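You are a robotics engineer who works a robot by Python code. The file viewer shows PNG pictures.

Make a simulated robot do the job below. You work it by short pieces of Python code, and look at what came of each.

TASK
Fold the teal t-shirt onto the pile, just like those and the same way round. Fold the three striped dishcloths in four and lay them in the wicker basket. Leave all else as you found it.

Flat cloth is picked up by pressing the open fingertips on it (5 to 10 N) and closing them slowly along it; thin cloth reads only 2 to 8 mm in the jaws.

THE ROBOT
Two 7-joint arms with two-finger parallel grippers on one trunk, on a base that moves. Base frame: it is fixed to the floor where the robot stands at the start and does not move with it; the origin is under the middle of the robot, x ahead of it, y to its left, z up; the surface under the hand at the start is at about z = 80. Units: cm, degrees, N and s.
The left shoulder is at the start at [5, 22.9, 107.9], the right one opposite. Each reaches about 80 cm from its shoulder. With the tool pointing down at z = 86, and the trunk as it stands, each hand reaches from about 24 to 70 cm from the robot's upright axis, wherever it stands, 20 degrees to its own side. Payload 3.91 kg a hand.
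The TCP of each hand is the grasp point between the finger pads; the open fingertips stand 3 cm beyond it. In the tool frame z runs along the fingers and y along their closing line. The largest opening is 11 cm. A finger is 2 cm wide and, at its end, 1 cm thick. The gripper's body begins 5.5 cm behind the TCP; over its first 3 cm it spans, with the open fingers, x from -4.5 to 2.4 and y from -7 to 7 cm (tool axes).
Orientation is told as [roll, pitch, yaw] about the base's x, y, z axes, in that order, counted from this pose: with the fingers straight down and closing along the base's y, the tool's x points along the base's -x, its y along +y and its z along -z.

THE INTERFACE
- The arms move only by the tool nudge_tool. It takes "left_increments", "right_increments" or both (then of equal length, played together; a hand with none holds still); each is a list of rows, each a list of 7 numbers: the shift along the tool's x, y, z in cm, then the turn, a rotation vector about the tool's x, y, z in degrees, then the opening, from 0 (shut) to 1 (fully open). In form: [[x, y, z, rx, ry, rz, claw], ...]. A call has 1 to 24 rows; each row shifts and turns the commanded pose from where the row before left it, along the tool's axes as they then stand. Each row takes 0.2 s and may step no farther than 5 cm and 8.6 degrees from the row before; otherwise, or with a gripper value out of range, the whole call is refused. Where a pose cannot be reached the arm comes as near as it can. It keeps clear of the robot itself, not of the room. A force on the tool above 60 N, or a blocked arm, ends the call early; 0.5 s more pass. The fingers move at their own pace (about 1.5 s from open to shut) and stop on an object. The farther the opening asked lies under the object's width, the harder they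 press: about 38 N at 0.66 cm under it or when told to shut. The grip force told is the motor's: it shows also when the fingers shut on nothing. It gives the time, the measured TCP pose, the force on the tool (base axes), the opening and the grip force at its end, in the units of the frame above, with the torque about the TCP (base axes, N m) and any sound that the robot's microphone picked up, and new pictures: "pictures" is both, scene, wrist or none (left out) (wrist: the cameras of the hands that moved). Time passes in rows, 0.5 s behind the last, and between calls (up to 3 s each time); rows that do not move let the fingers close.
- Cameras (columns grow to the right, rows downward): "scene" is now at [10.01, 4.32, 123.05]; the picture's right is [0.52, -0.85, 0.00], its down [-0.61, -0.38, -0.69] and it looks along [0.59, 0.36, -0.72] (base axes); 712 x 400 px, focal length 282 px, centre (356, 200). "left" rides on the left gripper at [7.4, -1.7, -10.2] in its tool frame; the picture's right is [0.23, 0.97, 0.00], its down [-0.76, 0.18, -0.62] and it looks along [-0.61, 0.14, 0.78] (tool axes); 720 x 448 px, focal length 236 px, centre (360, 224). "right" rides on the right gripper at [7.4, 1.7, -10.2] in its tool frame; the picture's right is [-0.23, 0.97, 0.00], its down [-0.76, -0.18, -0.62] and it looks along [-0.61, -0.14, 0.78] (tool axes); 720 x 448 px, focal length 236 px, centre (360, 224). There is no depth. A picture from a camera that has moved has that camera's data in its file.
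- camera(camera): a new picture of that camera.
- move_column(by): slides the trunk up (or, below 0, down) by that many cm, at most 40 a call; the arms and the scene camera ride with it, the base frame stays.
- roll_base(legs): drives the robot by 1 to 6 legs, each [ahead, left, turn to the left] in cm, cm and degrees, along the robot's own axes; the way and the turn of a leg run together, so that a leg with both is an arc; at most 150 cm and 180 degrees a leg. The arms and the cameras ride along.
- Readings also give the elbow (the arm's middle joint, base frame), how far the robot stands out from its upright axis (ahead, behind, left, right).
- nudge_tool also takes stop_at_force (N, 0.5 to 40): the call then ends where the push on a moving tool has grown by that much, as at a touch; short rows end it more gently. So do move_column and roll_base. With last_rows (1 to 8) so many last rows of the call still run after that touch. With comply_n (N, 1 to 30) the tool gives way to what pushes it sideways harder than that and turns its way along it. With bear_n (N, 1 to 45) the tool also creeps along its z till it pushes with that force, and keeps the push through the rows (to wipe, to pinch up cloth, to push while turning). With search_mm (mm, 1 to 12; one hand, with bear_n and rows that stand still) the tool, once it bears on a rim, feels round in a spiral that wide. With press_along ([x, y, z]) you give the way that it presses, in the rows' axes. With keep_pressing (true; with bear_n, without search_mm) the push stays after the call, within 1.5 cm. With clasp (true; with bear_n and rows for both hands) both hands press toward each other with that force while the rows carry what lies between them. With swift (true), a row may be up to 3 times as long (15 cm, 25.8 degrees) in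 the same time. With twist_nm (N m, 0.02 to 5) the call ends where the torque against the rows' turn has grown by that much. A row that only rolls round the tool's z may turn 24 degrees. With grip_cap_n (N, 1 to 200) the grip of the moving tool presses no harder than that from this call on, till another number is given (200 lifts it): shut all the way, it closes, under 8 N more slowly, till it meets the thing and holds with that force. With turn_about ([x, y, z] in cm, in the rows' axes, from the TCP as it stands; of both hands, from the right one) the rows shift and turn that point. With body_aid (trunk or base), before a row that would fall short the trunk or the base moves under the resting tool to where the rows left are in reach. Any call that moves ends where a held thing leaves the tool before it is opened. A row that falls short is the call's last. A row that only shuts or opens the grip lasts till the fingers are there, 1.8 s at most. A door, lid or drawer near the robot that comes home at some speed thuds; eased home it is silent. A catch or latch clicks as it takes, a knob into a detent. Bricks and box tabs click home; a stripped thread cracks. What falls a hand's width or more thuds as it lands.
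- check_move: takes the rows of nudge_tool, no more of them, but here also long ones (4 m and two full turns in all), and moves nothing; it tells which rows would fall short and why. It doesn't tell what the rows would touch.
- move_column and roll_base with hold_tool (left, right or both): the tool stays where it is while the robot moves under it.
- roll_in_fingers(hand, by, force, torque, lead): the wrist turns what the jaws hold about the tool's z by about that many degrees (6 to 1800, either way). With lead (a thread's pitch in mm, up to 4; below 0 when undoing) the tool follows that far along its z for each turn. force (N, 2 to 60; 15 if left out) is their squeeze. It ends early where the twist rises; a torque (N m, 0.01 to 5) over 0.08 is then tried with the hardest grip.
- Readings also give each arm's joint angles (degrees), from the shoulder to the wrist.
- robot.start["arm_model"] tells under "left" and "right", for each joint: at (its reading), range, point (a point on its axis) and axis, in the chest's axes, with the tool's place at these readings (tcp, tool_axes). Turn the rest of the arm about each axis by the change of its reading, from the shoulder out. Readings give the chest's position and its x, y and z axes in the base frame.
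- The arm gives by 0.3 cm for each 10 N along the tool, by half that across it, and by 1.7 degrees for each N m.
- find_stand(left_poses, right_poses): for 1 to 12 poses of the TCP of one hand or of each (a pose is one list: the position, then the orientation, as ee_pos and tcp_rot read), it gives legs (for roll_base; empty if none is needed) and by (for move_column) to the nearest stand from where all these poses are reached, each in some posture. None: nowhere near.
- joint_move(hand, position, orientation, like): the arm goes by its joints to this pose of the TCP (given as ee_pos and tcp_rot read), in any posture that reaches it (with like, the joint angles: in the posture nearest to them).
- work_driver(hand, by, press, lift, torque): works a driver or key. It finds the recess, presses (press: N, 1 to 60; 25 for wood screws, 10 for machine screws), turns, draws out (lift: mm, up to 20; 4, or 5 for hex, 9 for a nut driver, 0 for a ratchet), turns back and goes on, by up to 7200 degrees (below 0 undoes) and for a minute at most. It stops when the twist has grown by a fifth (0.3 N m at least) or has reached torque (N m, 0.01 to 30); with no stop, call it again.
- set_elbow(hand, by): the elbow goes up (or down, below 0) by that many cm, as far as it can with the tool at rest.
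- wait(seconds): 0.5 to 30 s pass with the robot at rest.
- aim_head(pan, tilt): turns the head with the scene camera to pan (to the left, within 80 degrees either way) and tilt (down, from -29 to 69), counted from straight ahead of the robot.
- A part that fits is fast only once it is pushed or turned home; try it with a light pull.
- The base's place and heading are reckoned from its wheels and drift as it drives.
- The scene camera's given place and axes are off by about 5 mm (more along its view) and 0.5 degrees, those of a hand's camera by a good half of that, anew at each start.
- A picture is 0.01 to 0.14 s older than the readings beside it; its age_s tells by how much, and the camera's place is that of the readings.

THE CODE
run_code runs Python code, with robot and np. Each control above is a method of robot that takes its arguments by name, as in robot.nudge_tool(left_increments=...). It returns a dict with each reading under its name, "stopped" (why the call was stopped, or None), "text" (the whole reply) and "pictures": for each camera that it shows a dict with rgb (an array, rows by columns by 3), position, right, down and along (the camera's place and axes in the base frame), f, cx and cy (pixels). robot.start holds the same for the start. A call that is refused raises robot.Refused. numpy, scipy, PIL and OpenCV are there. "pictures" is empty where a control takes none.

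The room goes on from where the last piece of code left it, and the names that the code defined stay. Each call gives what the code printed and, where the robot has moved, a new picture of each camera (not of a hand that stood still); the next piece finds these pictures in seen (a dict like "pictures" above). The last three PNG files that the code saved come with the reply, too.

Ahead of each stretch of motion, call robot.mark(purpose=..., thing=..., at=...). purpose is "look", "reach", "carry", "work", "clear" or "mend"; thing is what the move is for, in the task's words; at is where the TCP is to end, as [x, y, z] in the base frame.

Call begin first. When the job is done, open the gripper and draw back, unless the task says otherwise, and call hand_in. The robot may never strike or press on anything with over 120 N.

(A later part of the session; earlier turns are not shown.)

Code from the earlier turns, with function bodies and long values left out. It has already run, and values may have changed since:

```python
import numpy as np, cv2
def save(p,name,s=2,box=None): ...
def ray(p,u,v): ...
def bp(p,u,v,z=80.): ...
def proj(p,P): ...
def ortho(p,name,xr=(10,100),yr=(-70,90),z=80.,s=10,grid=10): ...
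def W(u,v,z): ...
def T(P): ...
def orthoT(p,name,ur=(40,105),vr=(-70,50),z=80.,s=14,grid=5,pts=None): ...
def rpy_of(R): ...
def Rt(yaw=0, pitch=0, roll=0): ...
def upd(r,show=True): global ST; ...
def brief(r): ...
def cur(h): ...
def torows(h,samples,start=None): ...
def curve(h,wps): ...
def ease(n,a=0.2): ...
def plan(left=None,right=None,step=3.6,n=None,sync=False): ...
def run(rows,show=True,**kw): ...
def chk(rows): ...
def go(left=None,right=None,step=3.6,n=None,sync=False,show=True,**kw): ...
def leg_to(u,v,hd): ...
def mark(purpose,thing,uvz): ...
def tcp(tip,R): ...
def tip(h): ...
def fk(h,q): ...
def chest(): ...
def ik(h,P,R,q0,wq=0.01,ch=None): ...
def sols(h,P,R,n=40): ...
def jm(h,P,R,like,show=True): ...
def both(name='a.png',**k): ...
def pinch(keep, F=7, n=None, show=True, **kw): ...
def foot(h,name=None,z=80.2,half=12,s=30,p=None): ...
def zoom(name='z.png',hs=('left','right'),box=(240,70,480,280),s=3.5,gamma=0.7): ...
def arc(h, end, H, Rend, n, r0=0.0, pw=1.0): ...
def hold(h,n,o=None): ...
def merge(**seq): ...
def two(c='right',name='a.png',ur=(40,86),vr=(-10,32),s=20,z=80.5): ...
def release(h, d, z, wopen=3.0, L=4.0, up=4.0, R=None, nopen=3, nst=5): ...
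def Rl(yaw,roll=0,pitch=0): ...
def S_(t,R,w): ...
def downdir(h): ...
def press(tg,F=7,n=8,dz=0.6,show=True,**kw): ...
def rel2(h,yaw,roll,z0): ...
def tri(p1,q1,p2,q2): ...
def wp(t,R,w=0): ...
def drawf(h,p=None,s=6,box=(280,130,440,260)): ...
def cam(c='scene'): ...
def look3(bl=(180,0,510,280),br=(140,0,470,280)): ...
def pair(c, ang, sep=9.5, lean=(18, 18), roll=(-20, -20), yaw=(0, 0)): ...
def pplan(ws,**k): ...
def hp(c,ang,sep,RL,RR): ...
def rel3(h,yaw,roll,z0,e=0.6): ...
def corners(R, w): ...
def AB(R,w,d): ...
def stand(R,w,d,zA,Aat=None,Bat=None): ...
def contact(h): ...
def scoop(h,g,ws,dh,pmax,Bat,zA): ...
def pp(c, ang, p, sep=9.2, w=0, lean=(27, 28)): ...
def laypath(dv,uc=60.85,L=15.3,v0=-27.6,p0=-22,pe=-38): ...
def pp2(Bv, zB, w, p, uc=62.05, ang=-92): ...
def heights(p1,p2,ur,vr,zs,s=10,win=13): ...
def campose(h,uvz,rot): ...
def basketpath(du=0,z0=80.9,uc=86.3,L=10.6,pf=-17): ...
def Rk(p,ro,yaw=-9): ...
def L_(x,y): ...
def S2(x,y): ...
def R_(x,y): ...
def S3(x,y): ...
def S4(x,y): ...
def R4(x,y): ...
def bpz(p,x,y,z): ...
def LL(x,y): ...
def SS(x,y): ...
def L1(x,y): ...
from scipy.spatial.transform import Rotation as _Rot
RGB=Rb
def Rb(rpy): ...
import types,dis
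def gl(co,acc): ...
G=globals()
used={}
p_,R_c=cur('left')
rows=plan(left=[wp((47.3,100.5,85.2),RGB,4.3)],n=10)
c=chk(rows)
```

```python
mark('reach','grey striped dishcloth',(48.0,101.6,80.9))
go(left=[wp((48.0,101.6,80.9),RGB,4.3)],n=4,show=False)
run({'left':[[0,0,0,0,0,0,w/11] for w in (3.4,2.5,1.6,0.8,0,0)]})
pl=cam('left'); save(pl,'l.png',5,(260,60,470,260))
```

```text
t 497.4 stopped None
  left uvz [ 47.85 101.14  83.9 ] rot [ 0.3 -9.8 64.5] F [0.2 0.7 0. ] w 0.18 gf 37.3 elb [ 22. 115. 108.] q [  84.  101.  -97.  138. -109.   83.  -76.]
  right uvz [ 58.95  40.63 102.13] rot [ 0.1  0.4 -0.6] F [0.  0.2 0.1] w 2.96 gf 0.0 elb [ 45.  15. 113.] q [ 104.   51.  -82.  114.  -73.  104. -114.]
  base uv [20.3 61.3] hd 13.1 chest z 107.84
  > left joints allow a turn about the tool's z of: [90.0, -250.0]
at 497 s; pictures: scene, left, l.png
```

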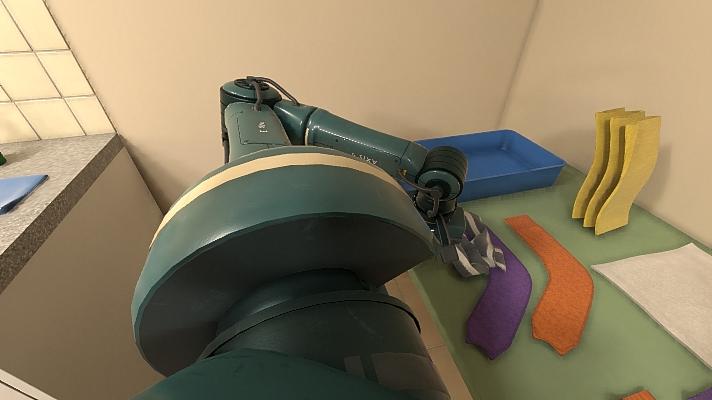

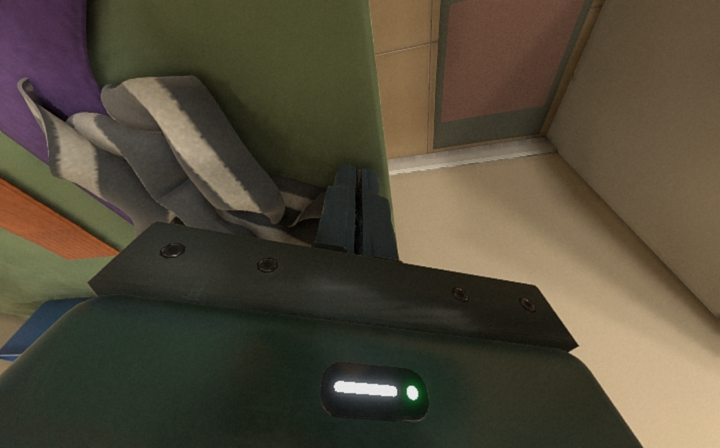

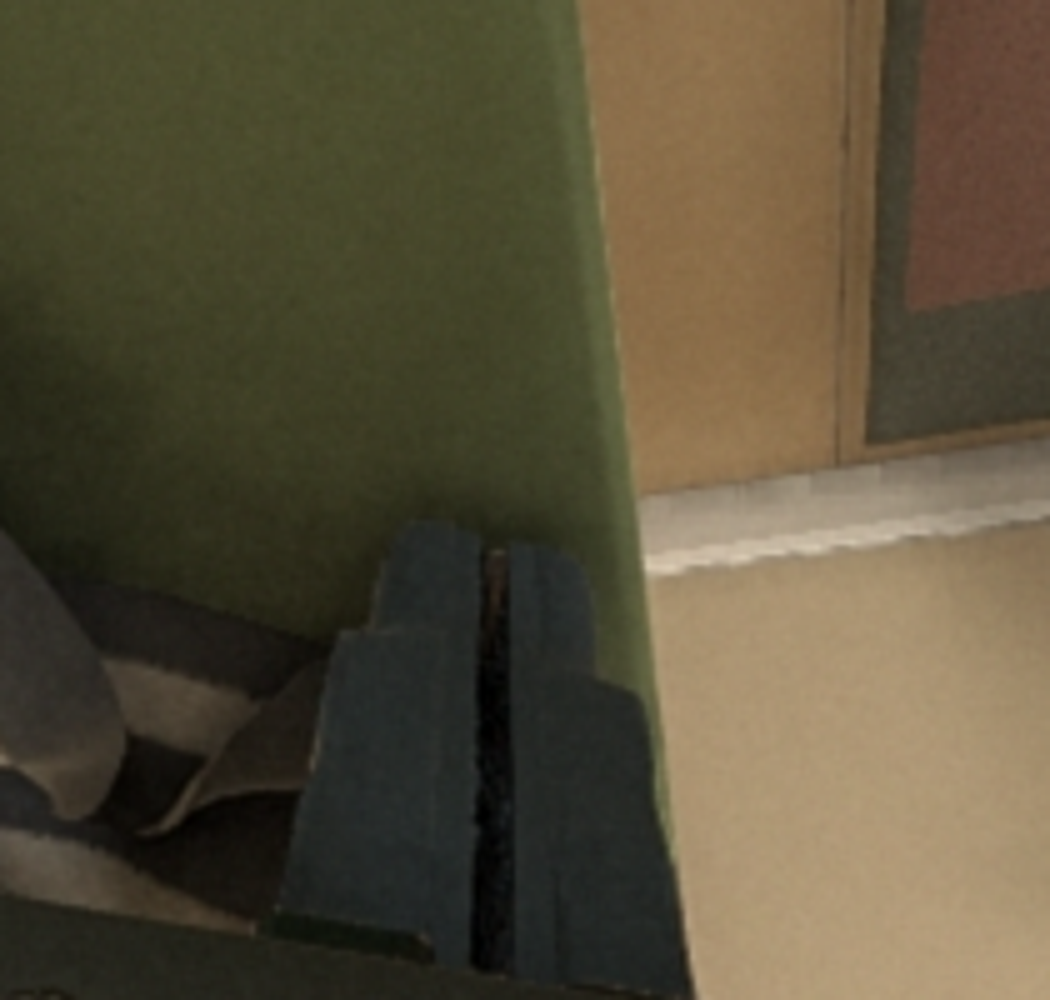

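```python
mark('carry','grey striped dishcloth',(57,102,104))
rows=plan(left=[wp((49.5,102.2,86),Rl(65,0,-8),0),wp((54,103,95),Rl(68,0,-4),0),wp((57,102.5,104),Rl(72,0,0),0)],step=2.4)
c=chk(rows); print(c['text'][:300])
if 'every row' in c['text']:
    run(rows)
    pl=cam('left'); save(pl,'l.png',3,(160,0,560,270))
    ps=cam('scene'); save(ps,'s.png',4,(380,60,620,320))
```

```text
rows 13 | every row is in reach
every row is in reach
t 500.5 stopped None
  left uvz [ 56.88 102.4  107.09] rot [-0.2 -0.5 72.3] F [ 0.3  0.2 -0.8] w 0.18 gf 38.0 elb [ 32. 114. 113.] q [ 130.   79. -101.  105.  -75.  115.  -78.]
  right uvz [ 58.95  40.63 102.15] rot [ 0.1  0.3 -0.6] F [0.2 0.3 0.3] w 2.96 gf 0.1 elb [ 45.  15. 113.] q [ 104.   51.  -82.  114.  -73.  104. -114.]
  base uv [20.3 61.3] hd 13.1 chest z 107.85
  > left joints allow a turn about the tool's z of: [90.0, -250.0]
at 501 s; pictures: scene, left, l.png, s.png
```

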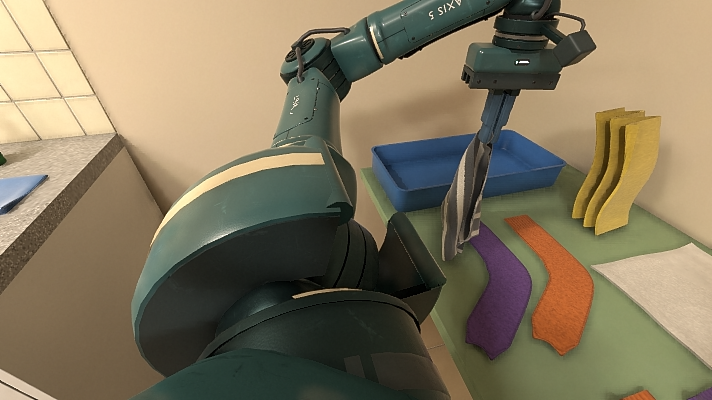

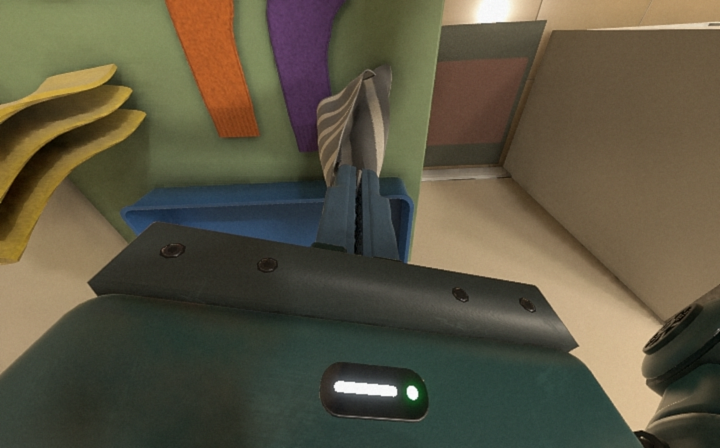

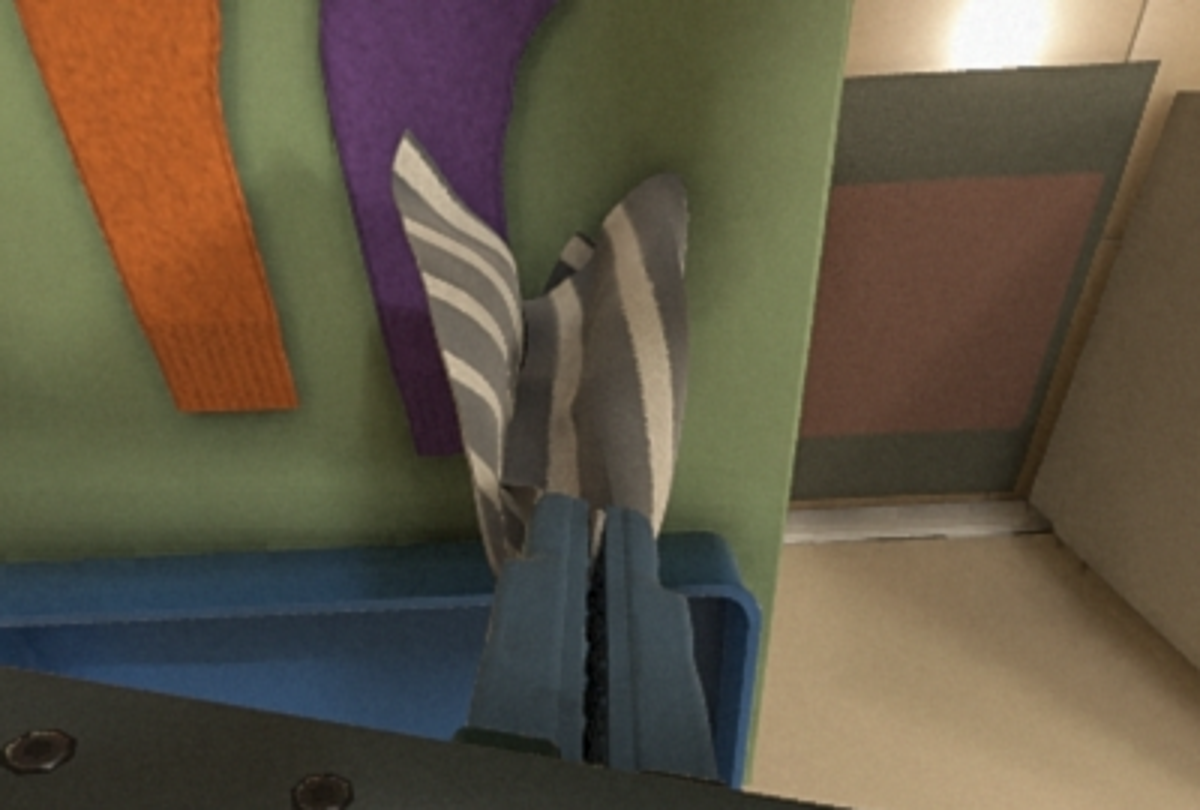

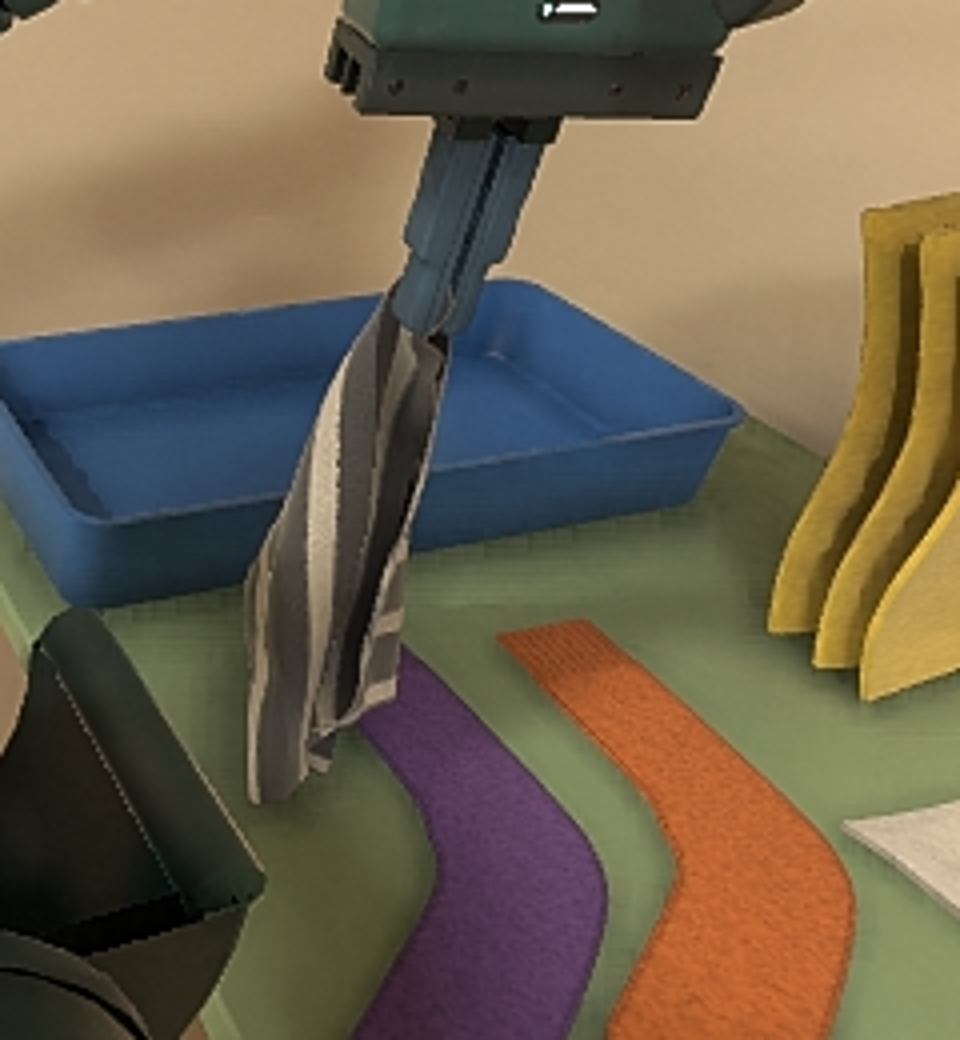

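```python
from scipy.interpolate import PchipInterpolator as PI
t0=tip('left')
ks=[0,4,8,12,17,22,24]
Pk=np.array([t0,(57.2,102,111.5),(57.6,100.5,118.5),(58.5,95.5,121),(59.5,86,121.5),(60,78,121.5),(60,77,121.5)])
f=PI(ks,Pk)
yaws=72+np.cumsum([4,7]+[8.1]*20+[7,4])
sm=[S_(f(i+1),Rl(yaws[i],0,0),0) for i in range(24)]
rw=torows('left',sm)
c=chk({'left':rw}); print(c['text'][:500], yaws[-1])
if 'every row' in c['text']:
    mark('carry','grey striped dishcloth',(60,77,121.5))
    run({'left':rw})
    pl=cam('left'); save(pl,'l.png',3,(160,0,560,270))
```

```text
rows 24 | every row is in reach
every row is in reach 255.99999999999994
t 508.1 stopped None
  left uvz [ 60.02  77.14 124.61] rot [   0.    -0.5 -104.1] F [ 0.4  0.5 -0.3] w 0.18 gf 37.5 elb [ 38.  96. 134.] q [ 156.   26. -124.   78.  -35.  106.  119.]
  right uvz [ 58.96  40.62 102.15] rot [ 0.1  0.3 -0.6] F [-0.   0.2  0.1] w 2.96 gf 0.1 elb [ 45.  15. 113.] q [ 104.   51.  -82.  114.  -73.  104. -114.]
  base uv [20.3 61.3] hd 13.1 chest z 107.9
  > left joints allow a turn about the tool's z of: [300.0, -60.0]
at 508 s; pictures: scene, left, l.png
```

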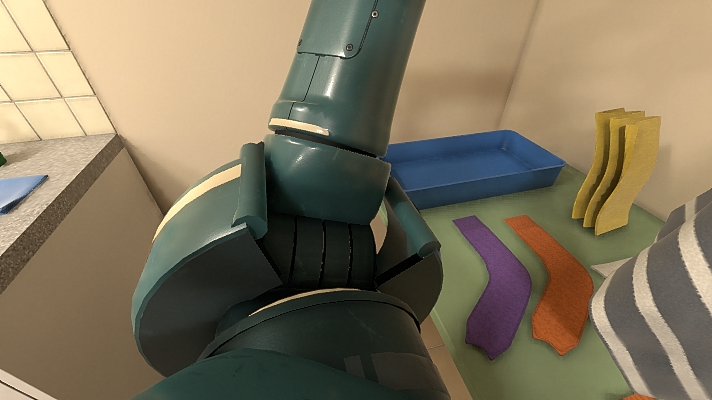

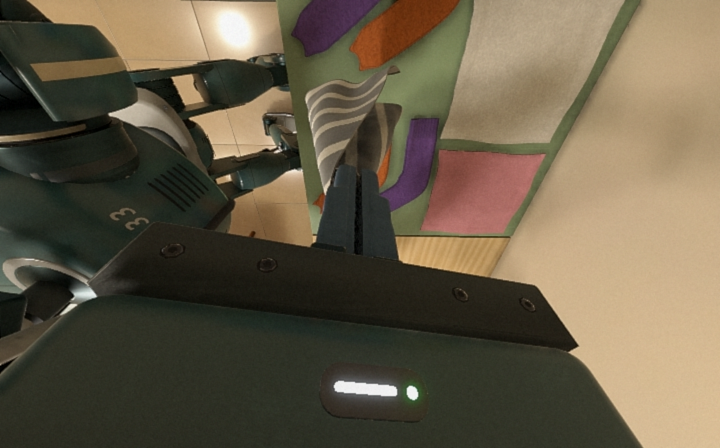

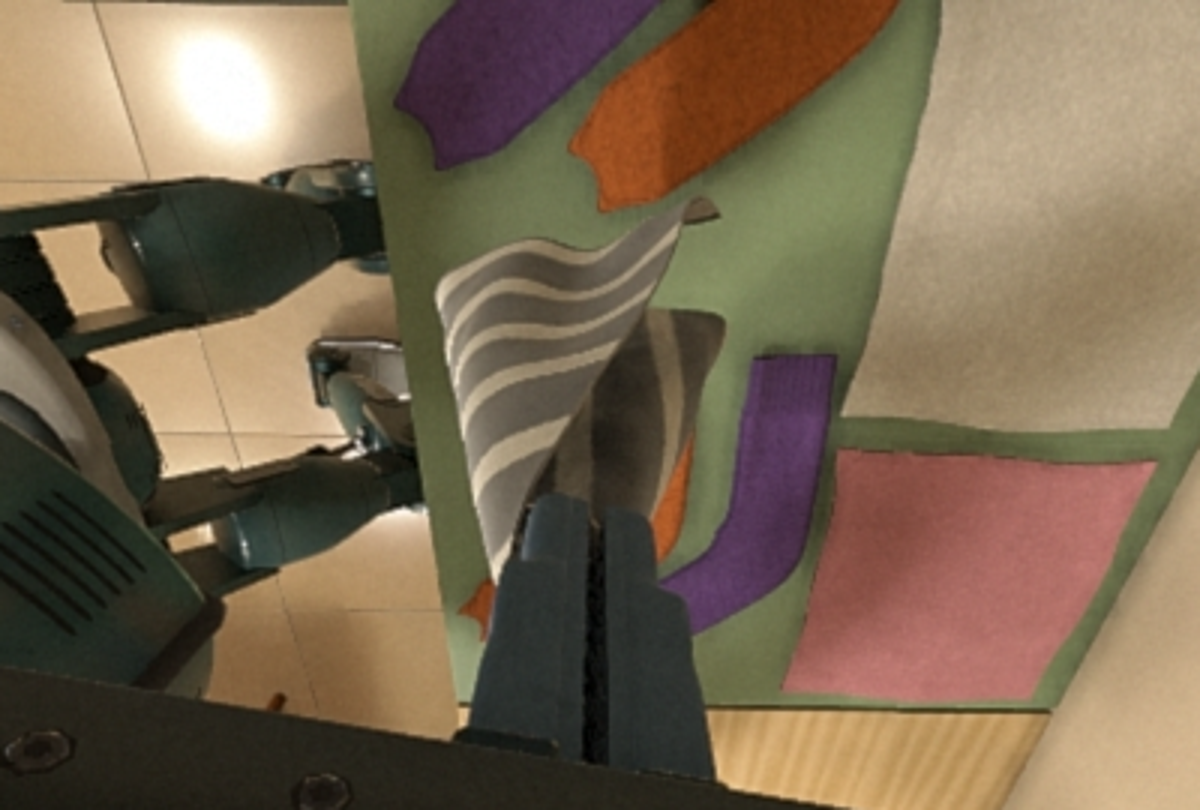

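```python
mark('carry','grey striped dishcloth',(60,30,121.5))
upd(robot.aim_head(pan=8,tilt=32))
ps=cam('scene'); save(ps,'s0.png',2)
print(tip('left'))
```

```text
t 509.9 stopped None
  left uvz [ 59.98  77.13 124.56] rot [   0.1   -0.5 -104.2] F [ 0.3  0.2 -0.4] w 0.18 gf 37.4 elb [ 38.  96. 134.] q [ 156.   26. -124.   78.  -35.  106.  119.]
  right uvz [ 58.95  40.63 102.13] rot [ 0.1  0.4 -0.6] F [-0.   0.2  0.1] w 2.96 gf 0.0 elb [ 45.  15. 113.] q [ 104.   51.  -82.  114.  -73.  104. -114.]
  base uv [20.3 61.3] hd 13.1 chest z 107.9
[ 59.97986835  77.10366731 121.5601188 ]
at 510 s; pictures: scene, s0.png
```

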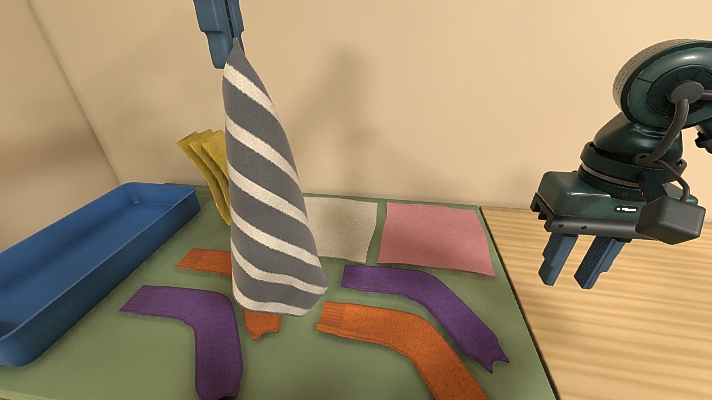

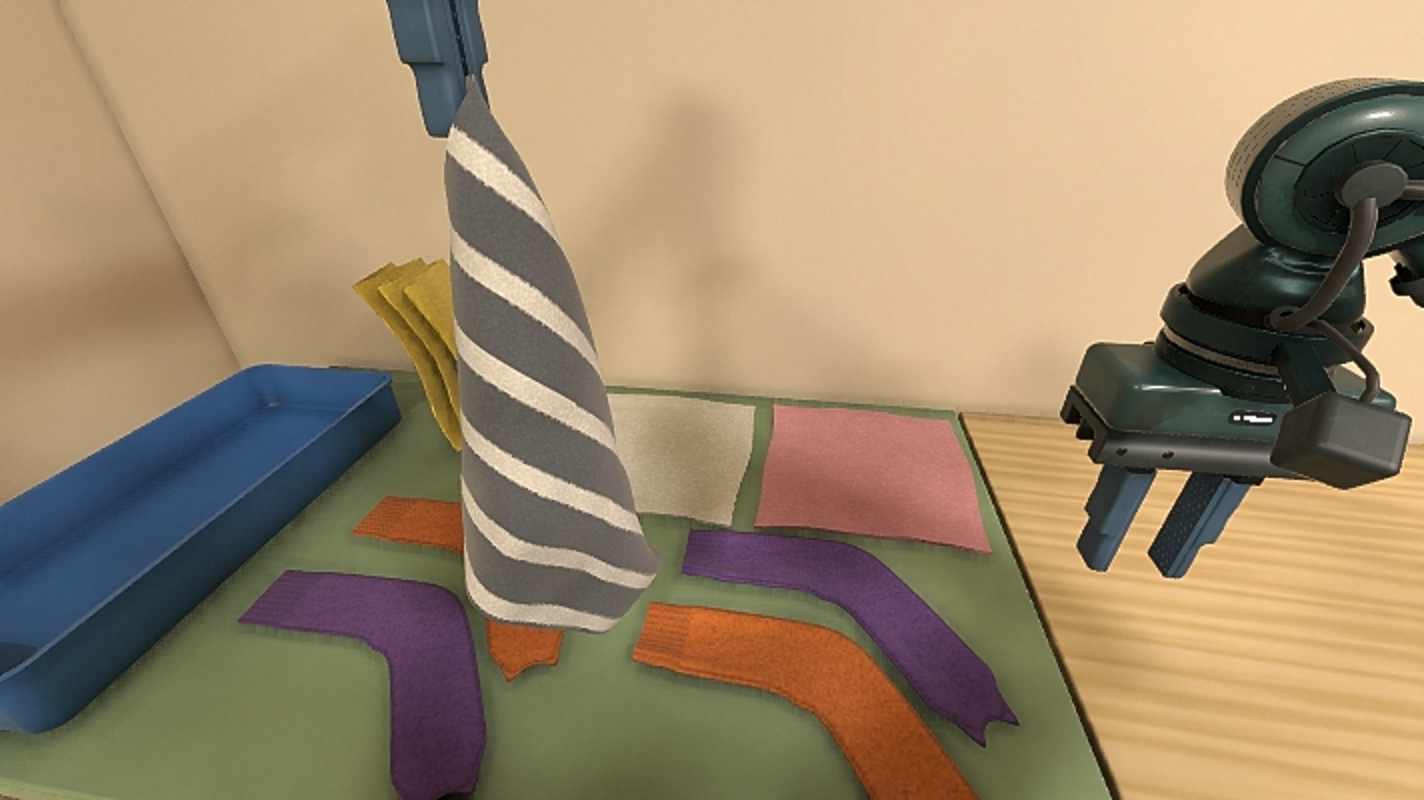

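```python
r=robot.roll_base(legs=[leg_to(19.5,14,14)]); upd(r)
ps=cam('scene'); save(ps,'s.png',3,(150,0,480,400))
pl=cam('left'); save(pl,'l.png',5,(270,40,470,240))
pr=cam('right'); save(pr,'r.png',1.5)
```

```text
t 517.6 stopped None
  left uvz [ 59.45  29.74 124.57] rot [   0.1   -0.5 -103.3] F [ 0.3  0.3 -0.1] w 0.18 gf 38.0 elb [ 38.  48. 134.] q [ 156.   26. -124.   78.  -35.  106.  119.]
  right uvz [ 59.    -6.75 102.1 ] rot [0.1 0.4 0.3] F [-0.   0.3  0.2] w 2.96 gf 0.0 elb [ 46. -33. 113.] q [ 104.   51.  -82.  114.  -73.  104. -114.]
  base uv [20.2 13. ] hd 14.2 chest z 107.91
at 518 s; pictures: scene, right, left, s.png, l.png, r.png
```

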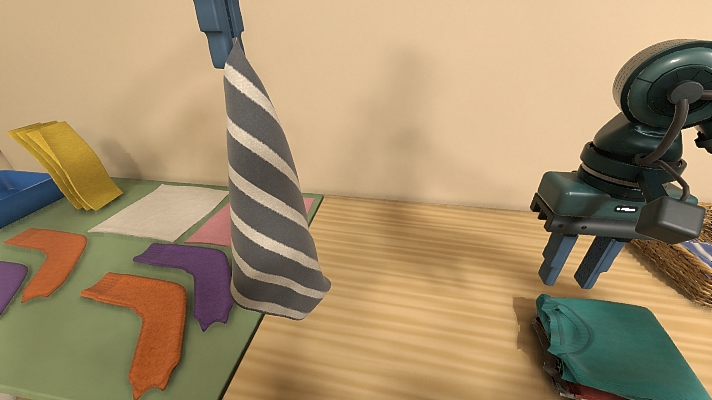

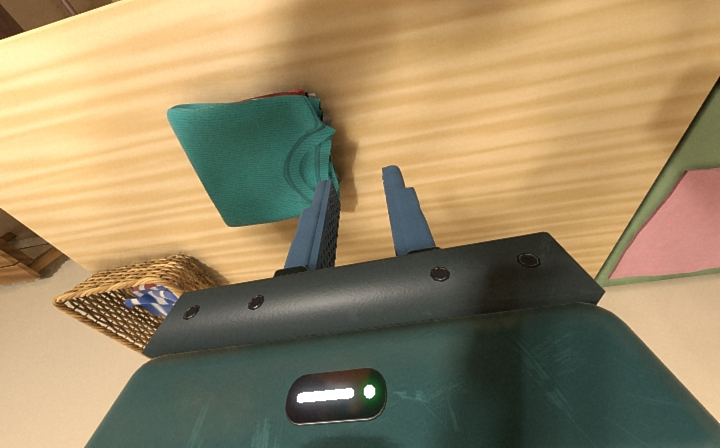

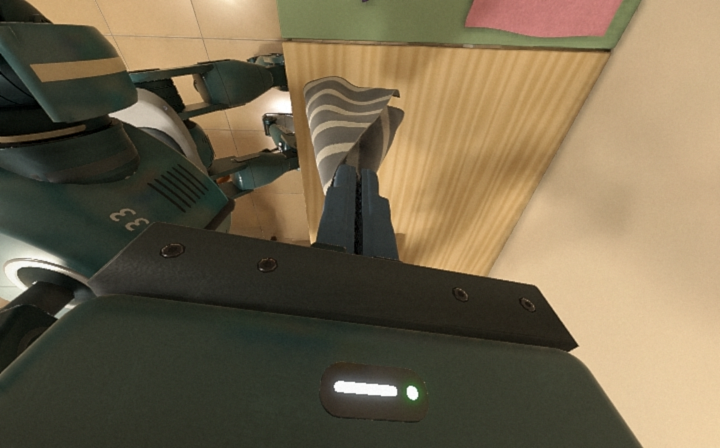

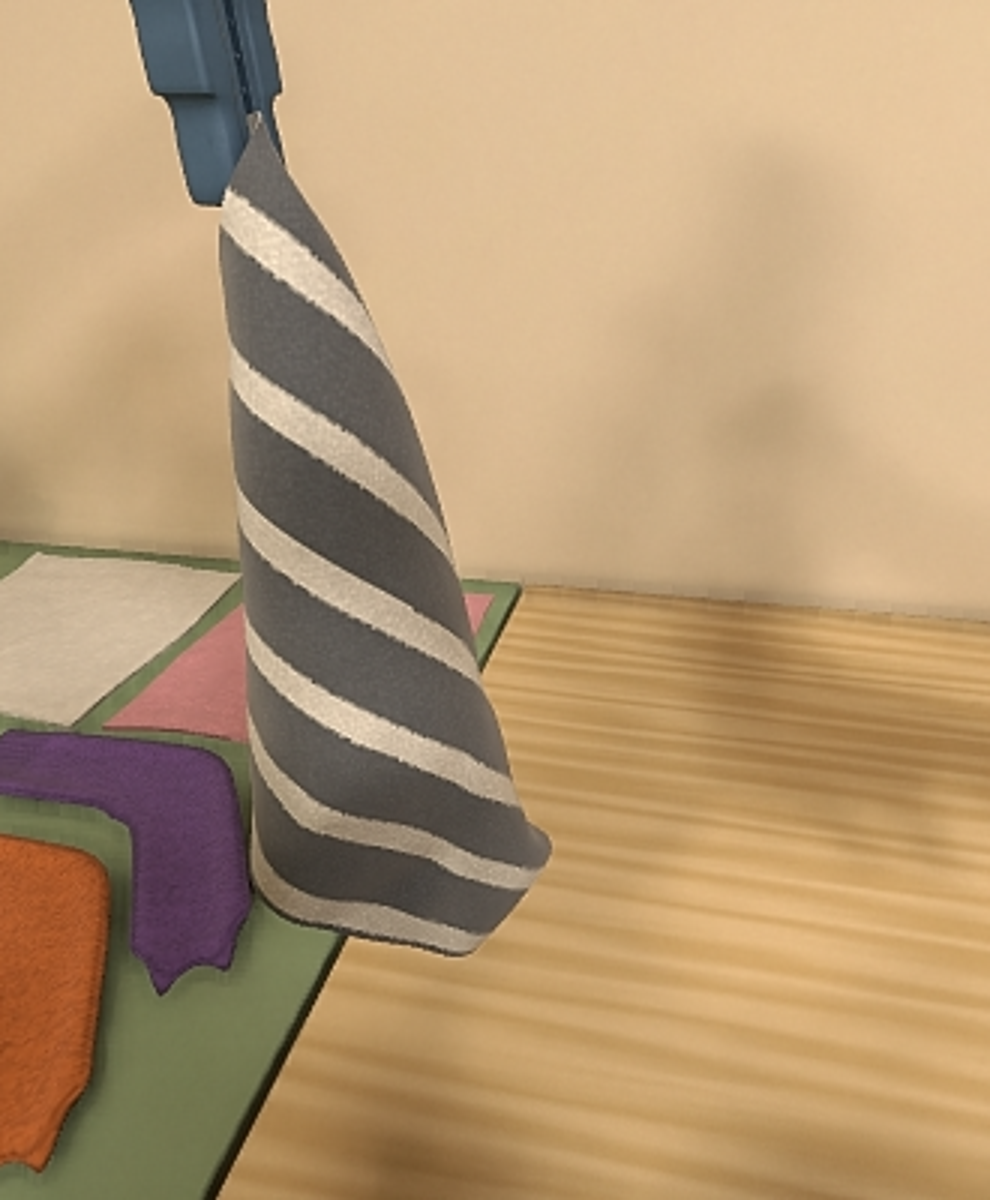

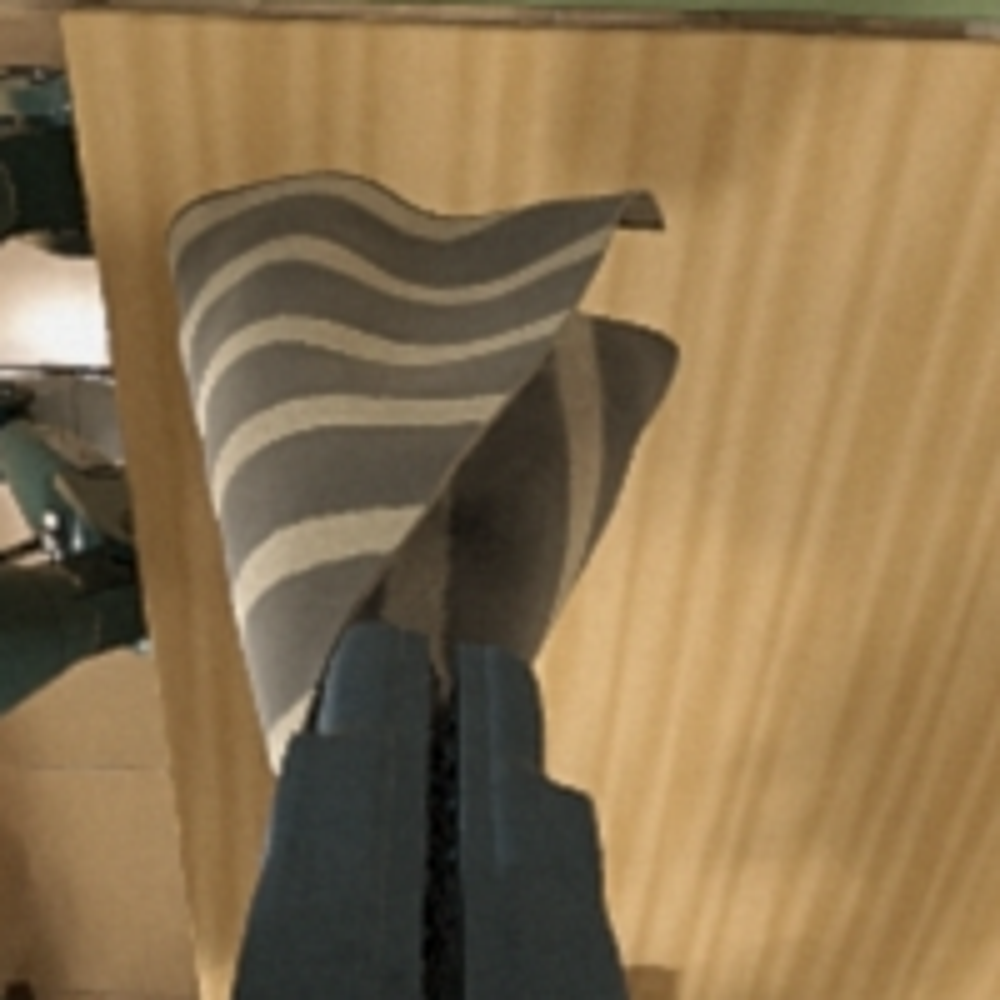

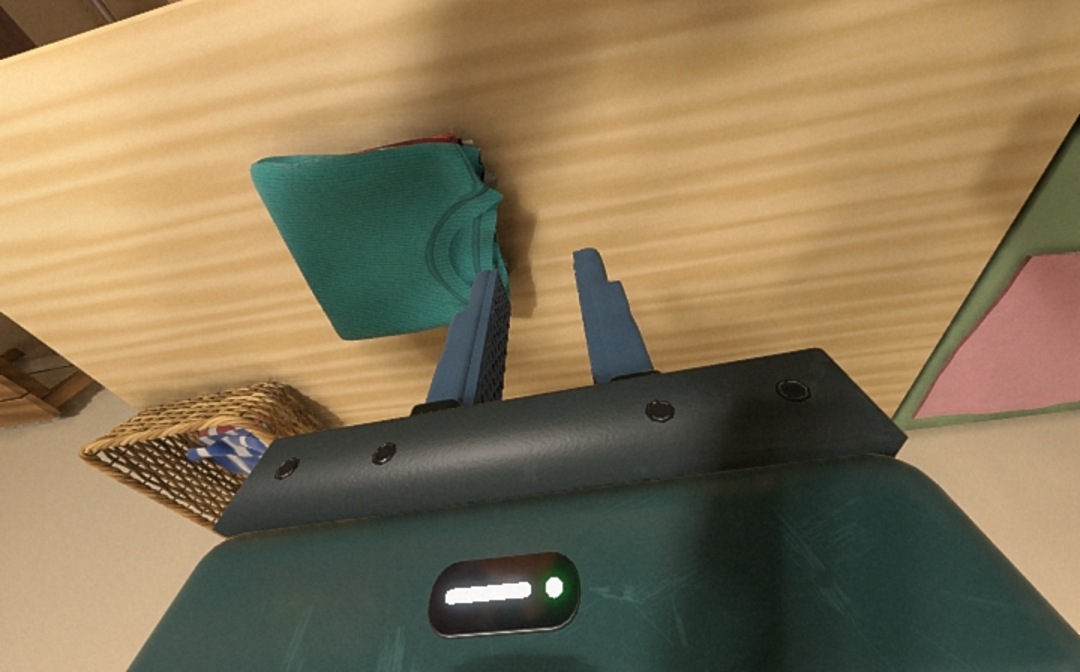

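```python
def onray(p,x,y,c,Ld):
    dv=np.array(p['along'])+np.array(p['right'])*(x-p['cx'])/p['f']+np.array(p['down'])*(y-p['cy'])/p['f']; dv/=np.linalg.norm(dv)
    o=np.array(p['position']); cw=W(*c); b=dv@(o-cw); q=(o-cw)@(o-cw)-Ld**2
    s=-b+np.sqrt(b*b-q); return np.round(T(o+s*dv),1)
tl=tip('left')
for Ld in (21,23,25): print(Ld,'C',onray(pl,402.5,85,tl,Ld),'D',onray(pl,406,110,tl,Ld))
print('bottom near',tri(ps,(150+470/3,955/3),pl,(270+170/5,40+225/5)))
print('bottom left',tri(ps,(150+255/3,885/3),pl,(270+335/5,40+172/5)))
print(T(np.array(pl['position'])))
```

```text
21 C [ 65.4  31.8 101.5] D [ 66.2  28.9 101.7]
23 C [65.7 31.4 99.5] D [66.5 28.4 99.7]
25 C [66.1 31.1 97.5] D [66.9 27.9 97.8]
bottom near (array([52.9, 27.2, 91.9]), 6.78)
bottom left (array([55.9, 33. , 94.6]), 2.77)
[ 59.48489467  37.40024875 134.72      ]
at 518 s; pictures: none, as the robot has not moved
```

```python
mark('reach','grey striped dishcloth',(60,11,100))
RH=Rt(-90,0,75)
rows=plan(left=[wp((60,29,121.5),Rl(210,0,0),0),wp((60.5,28.5,121.5),Rl(163,0,0),0)],right=[wp((59.5,2,99),Rt(-45,0,35),2.8),wp((60,11,100),RH,2.6)],step=3.6)
print({k:len(v) for k,v in rows.items()})
c=chk(rows); print(c['text'][:600])
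```

```text
{'left': 23, 'right': 23}
rows 23 | every row is in reach
every row is in reach
at 518 s; pictures: scene
```

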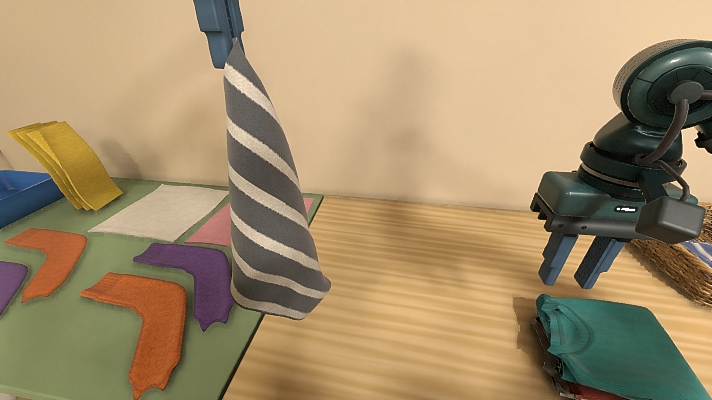

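```python
run(rows)
ps=cam('scene'); save(ps,'s.png',3,(150,0,480,400))
pl=cam('left'); save(pl,'l.png',5,(270,40,470,240))
pr=cam('right'); save(pr,'r.png',3,(200,0,560,290))
```

```text
t 524.7 stopped None
  left uvz [ 60.48  28.45 124.5 ] rot [  0.1   0.  163.1] F [ 0.2  0.8 -0.2] w 0.18 gf 38.3 elb [ 41.  48. 131.] q [ 146.   27. -108.   75.  -44.  111.   32.]
  right uvz [ 59.97   8.12 100.74] rot [ -0.2  75.  -90.2] F [-0.3  1.1  0.5] w 2.66 gf 0.2 elb [ 43. -35. 103.] q [ 74.  58. -75. 118. -41.  36. -59.]
  base uv [20.2 13. ] hd 14.2 chest z 107.86
  > left joints allow a turn about the tool's z of: [200.0, -160.0]
  > right joints allow a turn about the tool's z of: [300.0, -130.0]
at 525 s; pictures: scene, right, left, s.png, l.png, r.png
```

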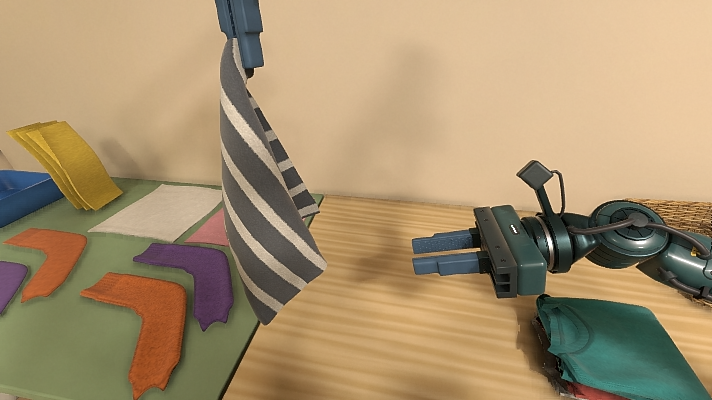

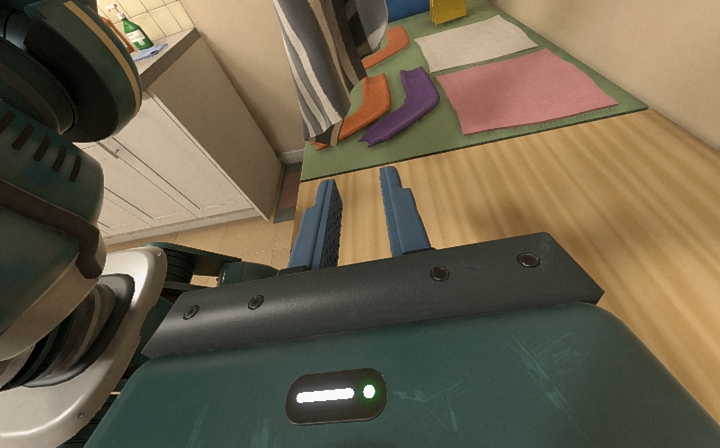

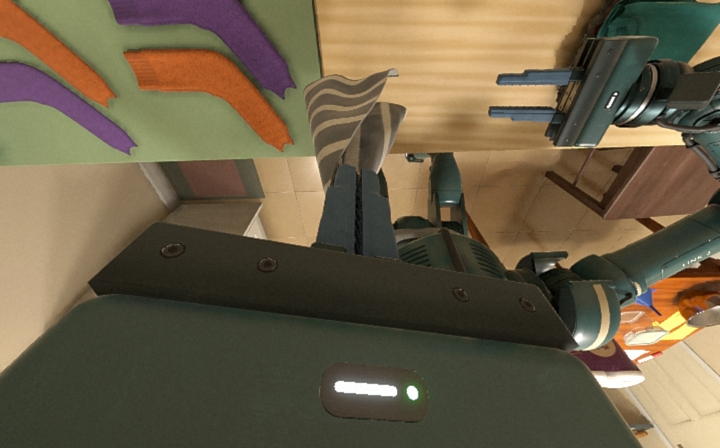

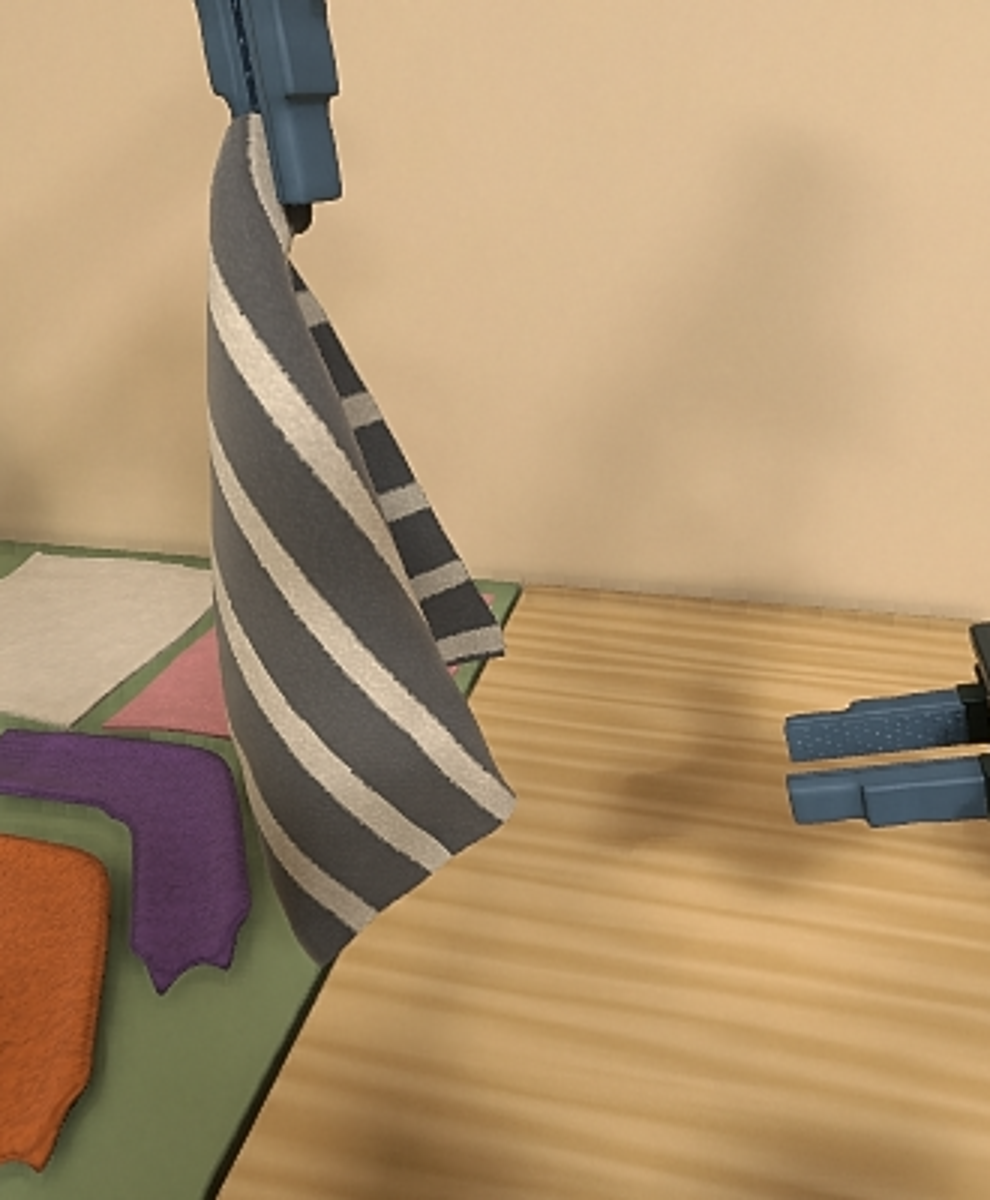

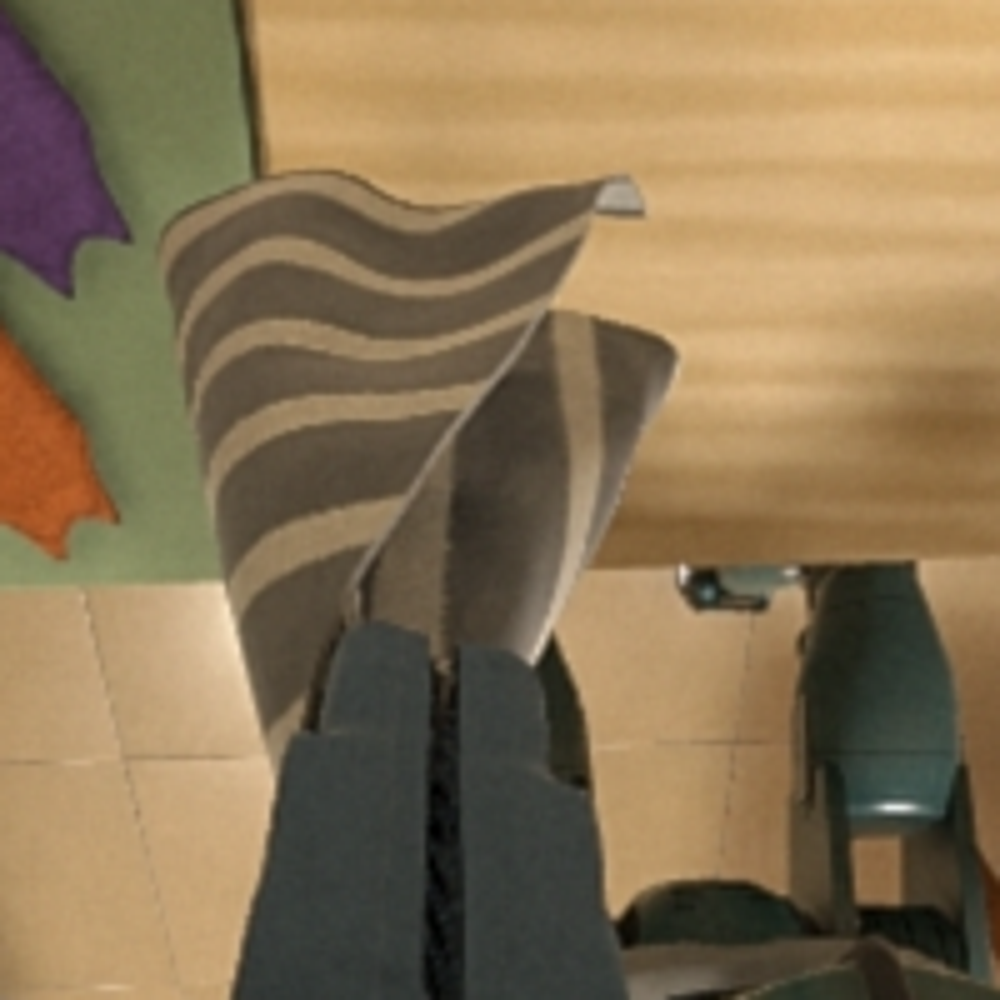

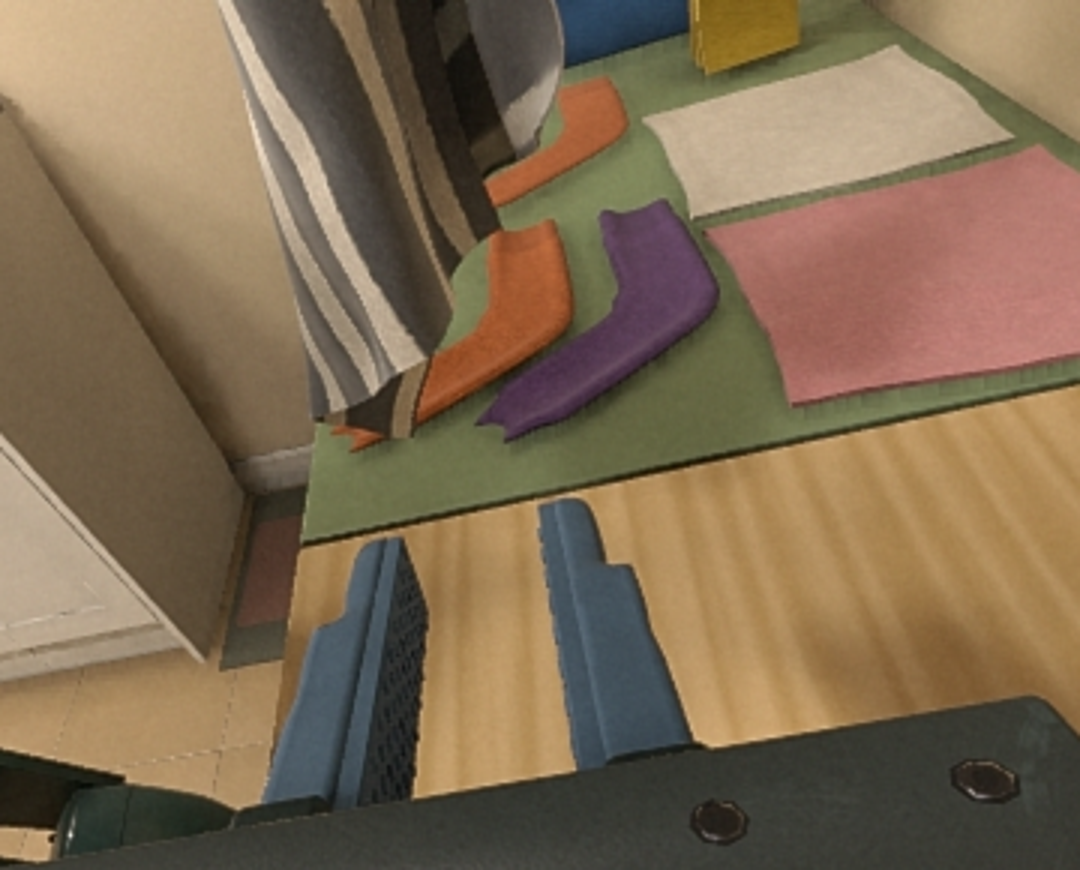

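```python
print('C',tri(ps,(317.7,218.3),pl,(399,82.6)))
print('fold low',tri(ps,(150+515/3,805/3),pl,(270+680/5,40+352/5)), tri(ps,(150+515/3,805/3),pr,(200+432/3,358/3)))
save(pr,'r.png',6,(265,0,425,160))
save(ps,'s.png',8,(250,130,350,290))
save(pl,'l.png',12,(360,60,430,130))
```

```text
C (array([ 62.6,  23.5, 102.8]), 1.03)
fold low (array([58.2, 21.9, 98.2]), 1.58) (array([58.4, 22.9, 98. ]), 0.64)
at 525 s; pictures: r.png, s.png, l.png
```

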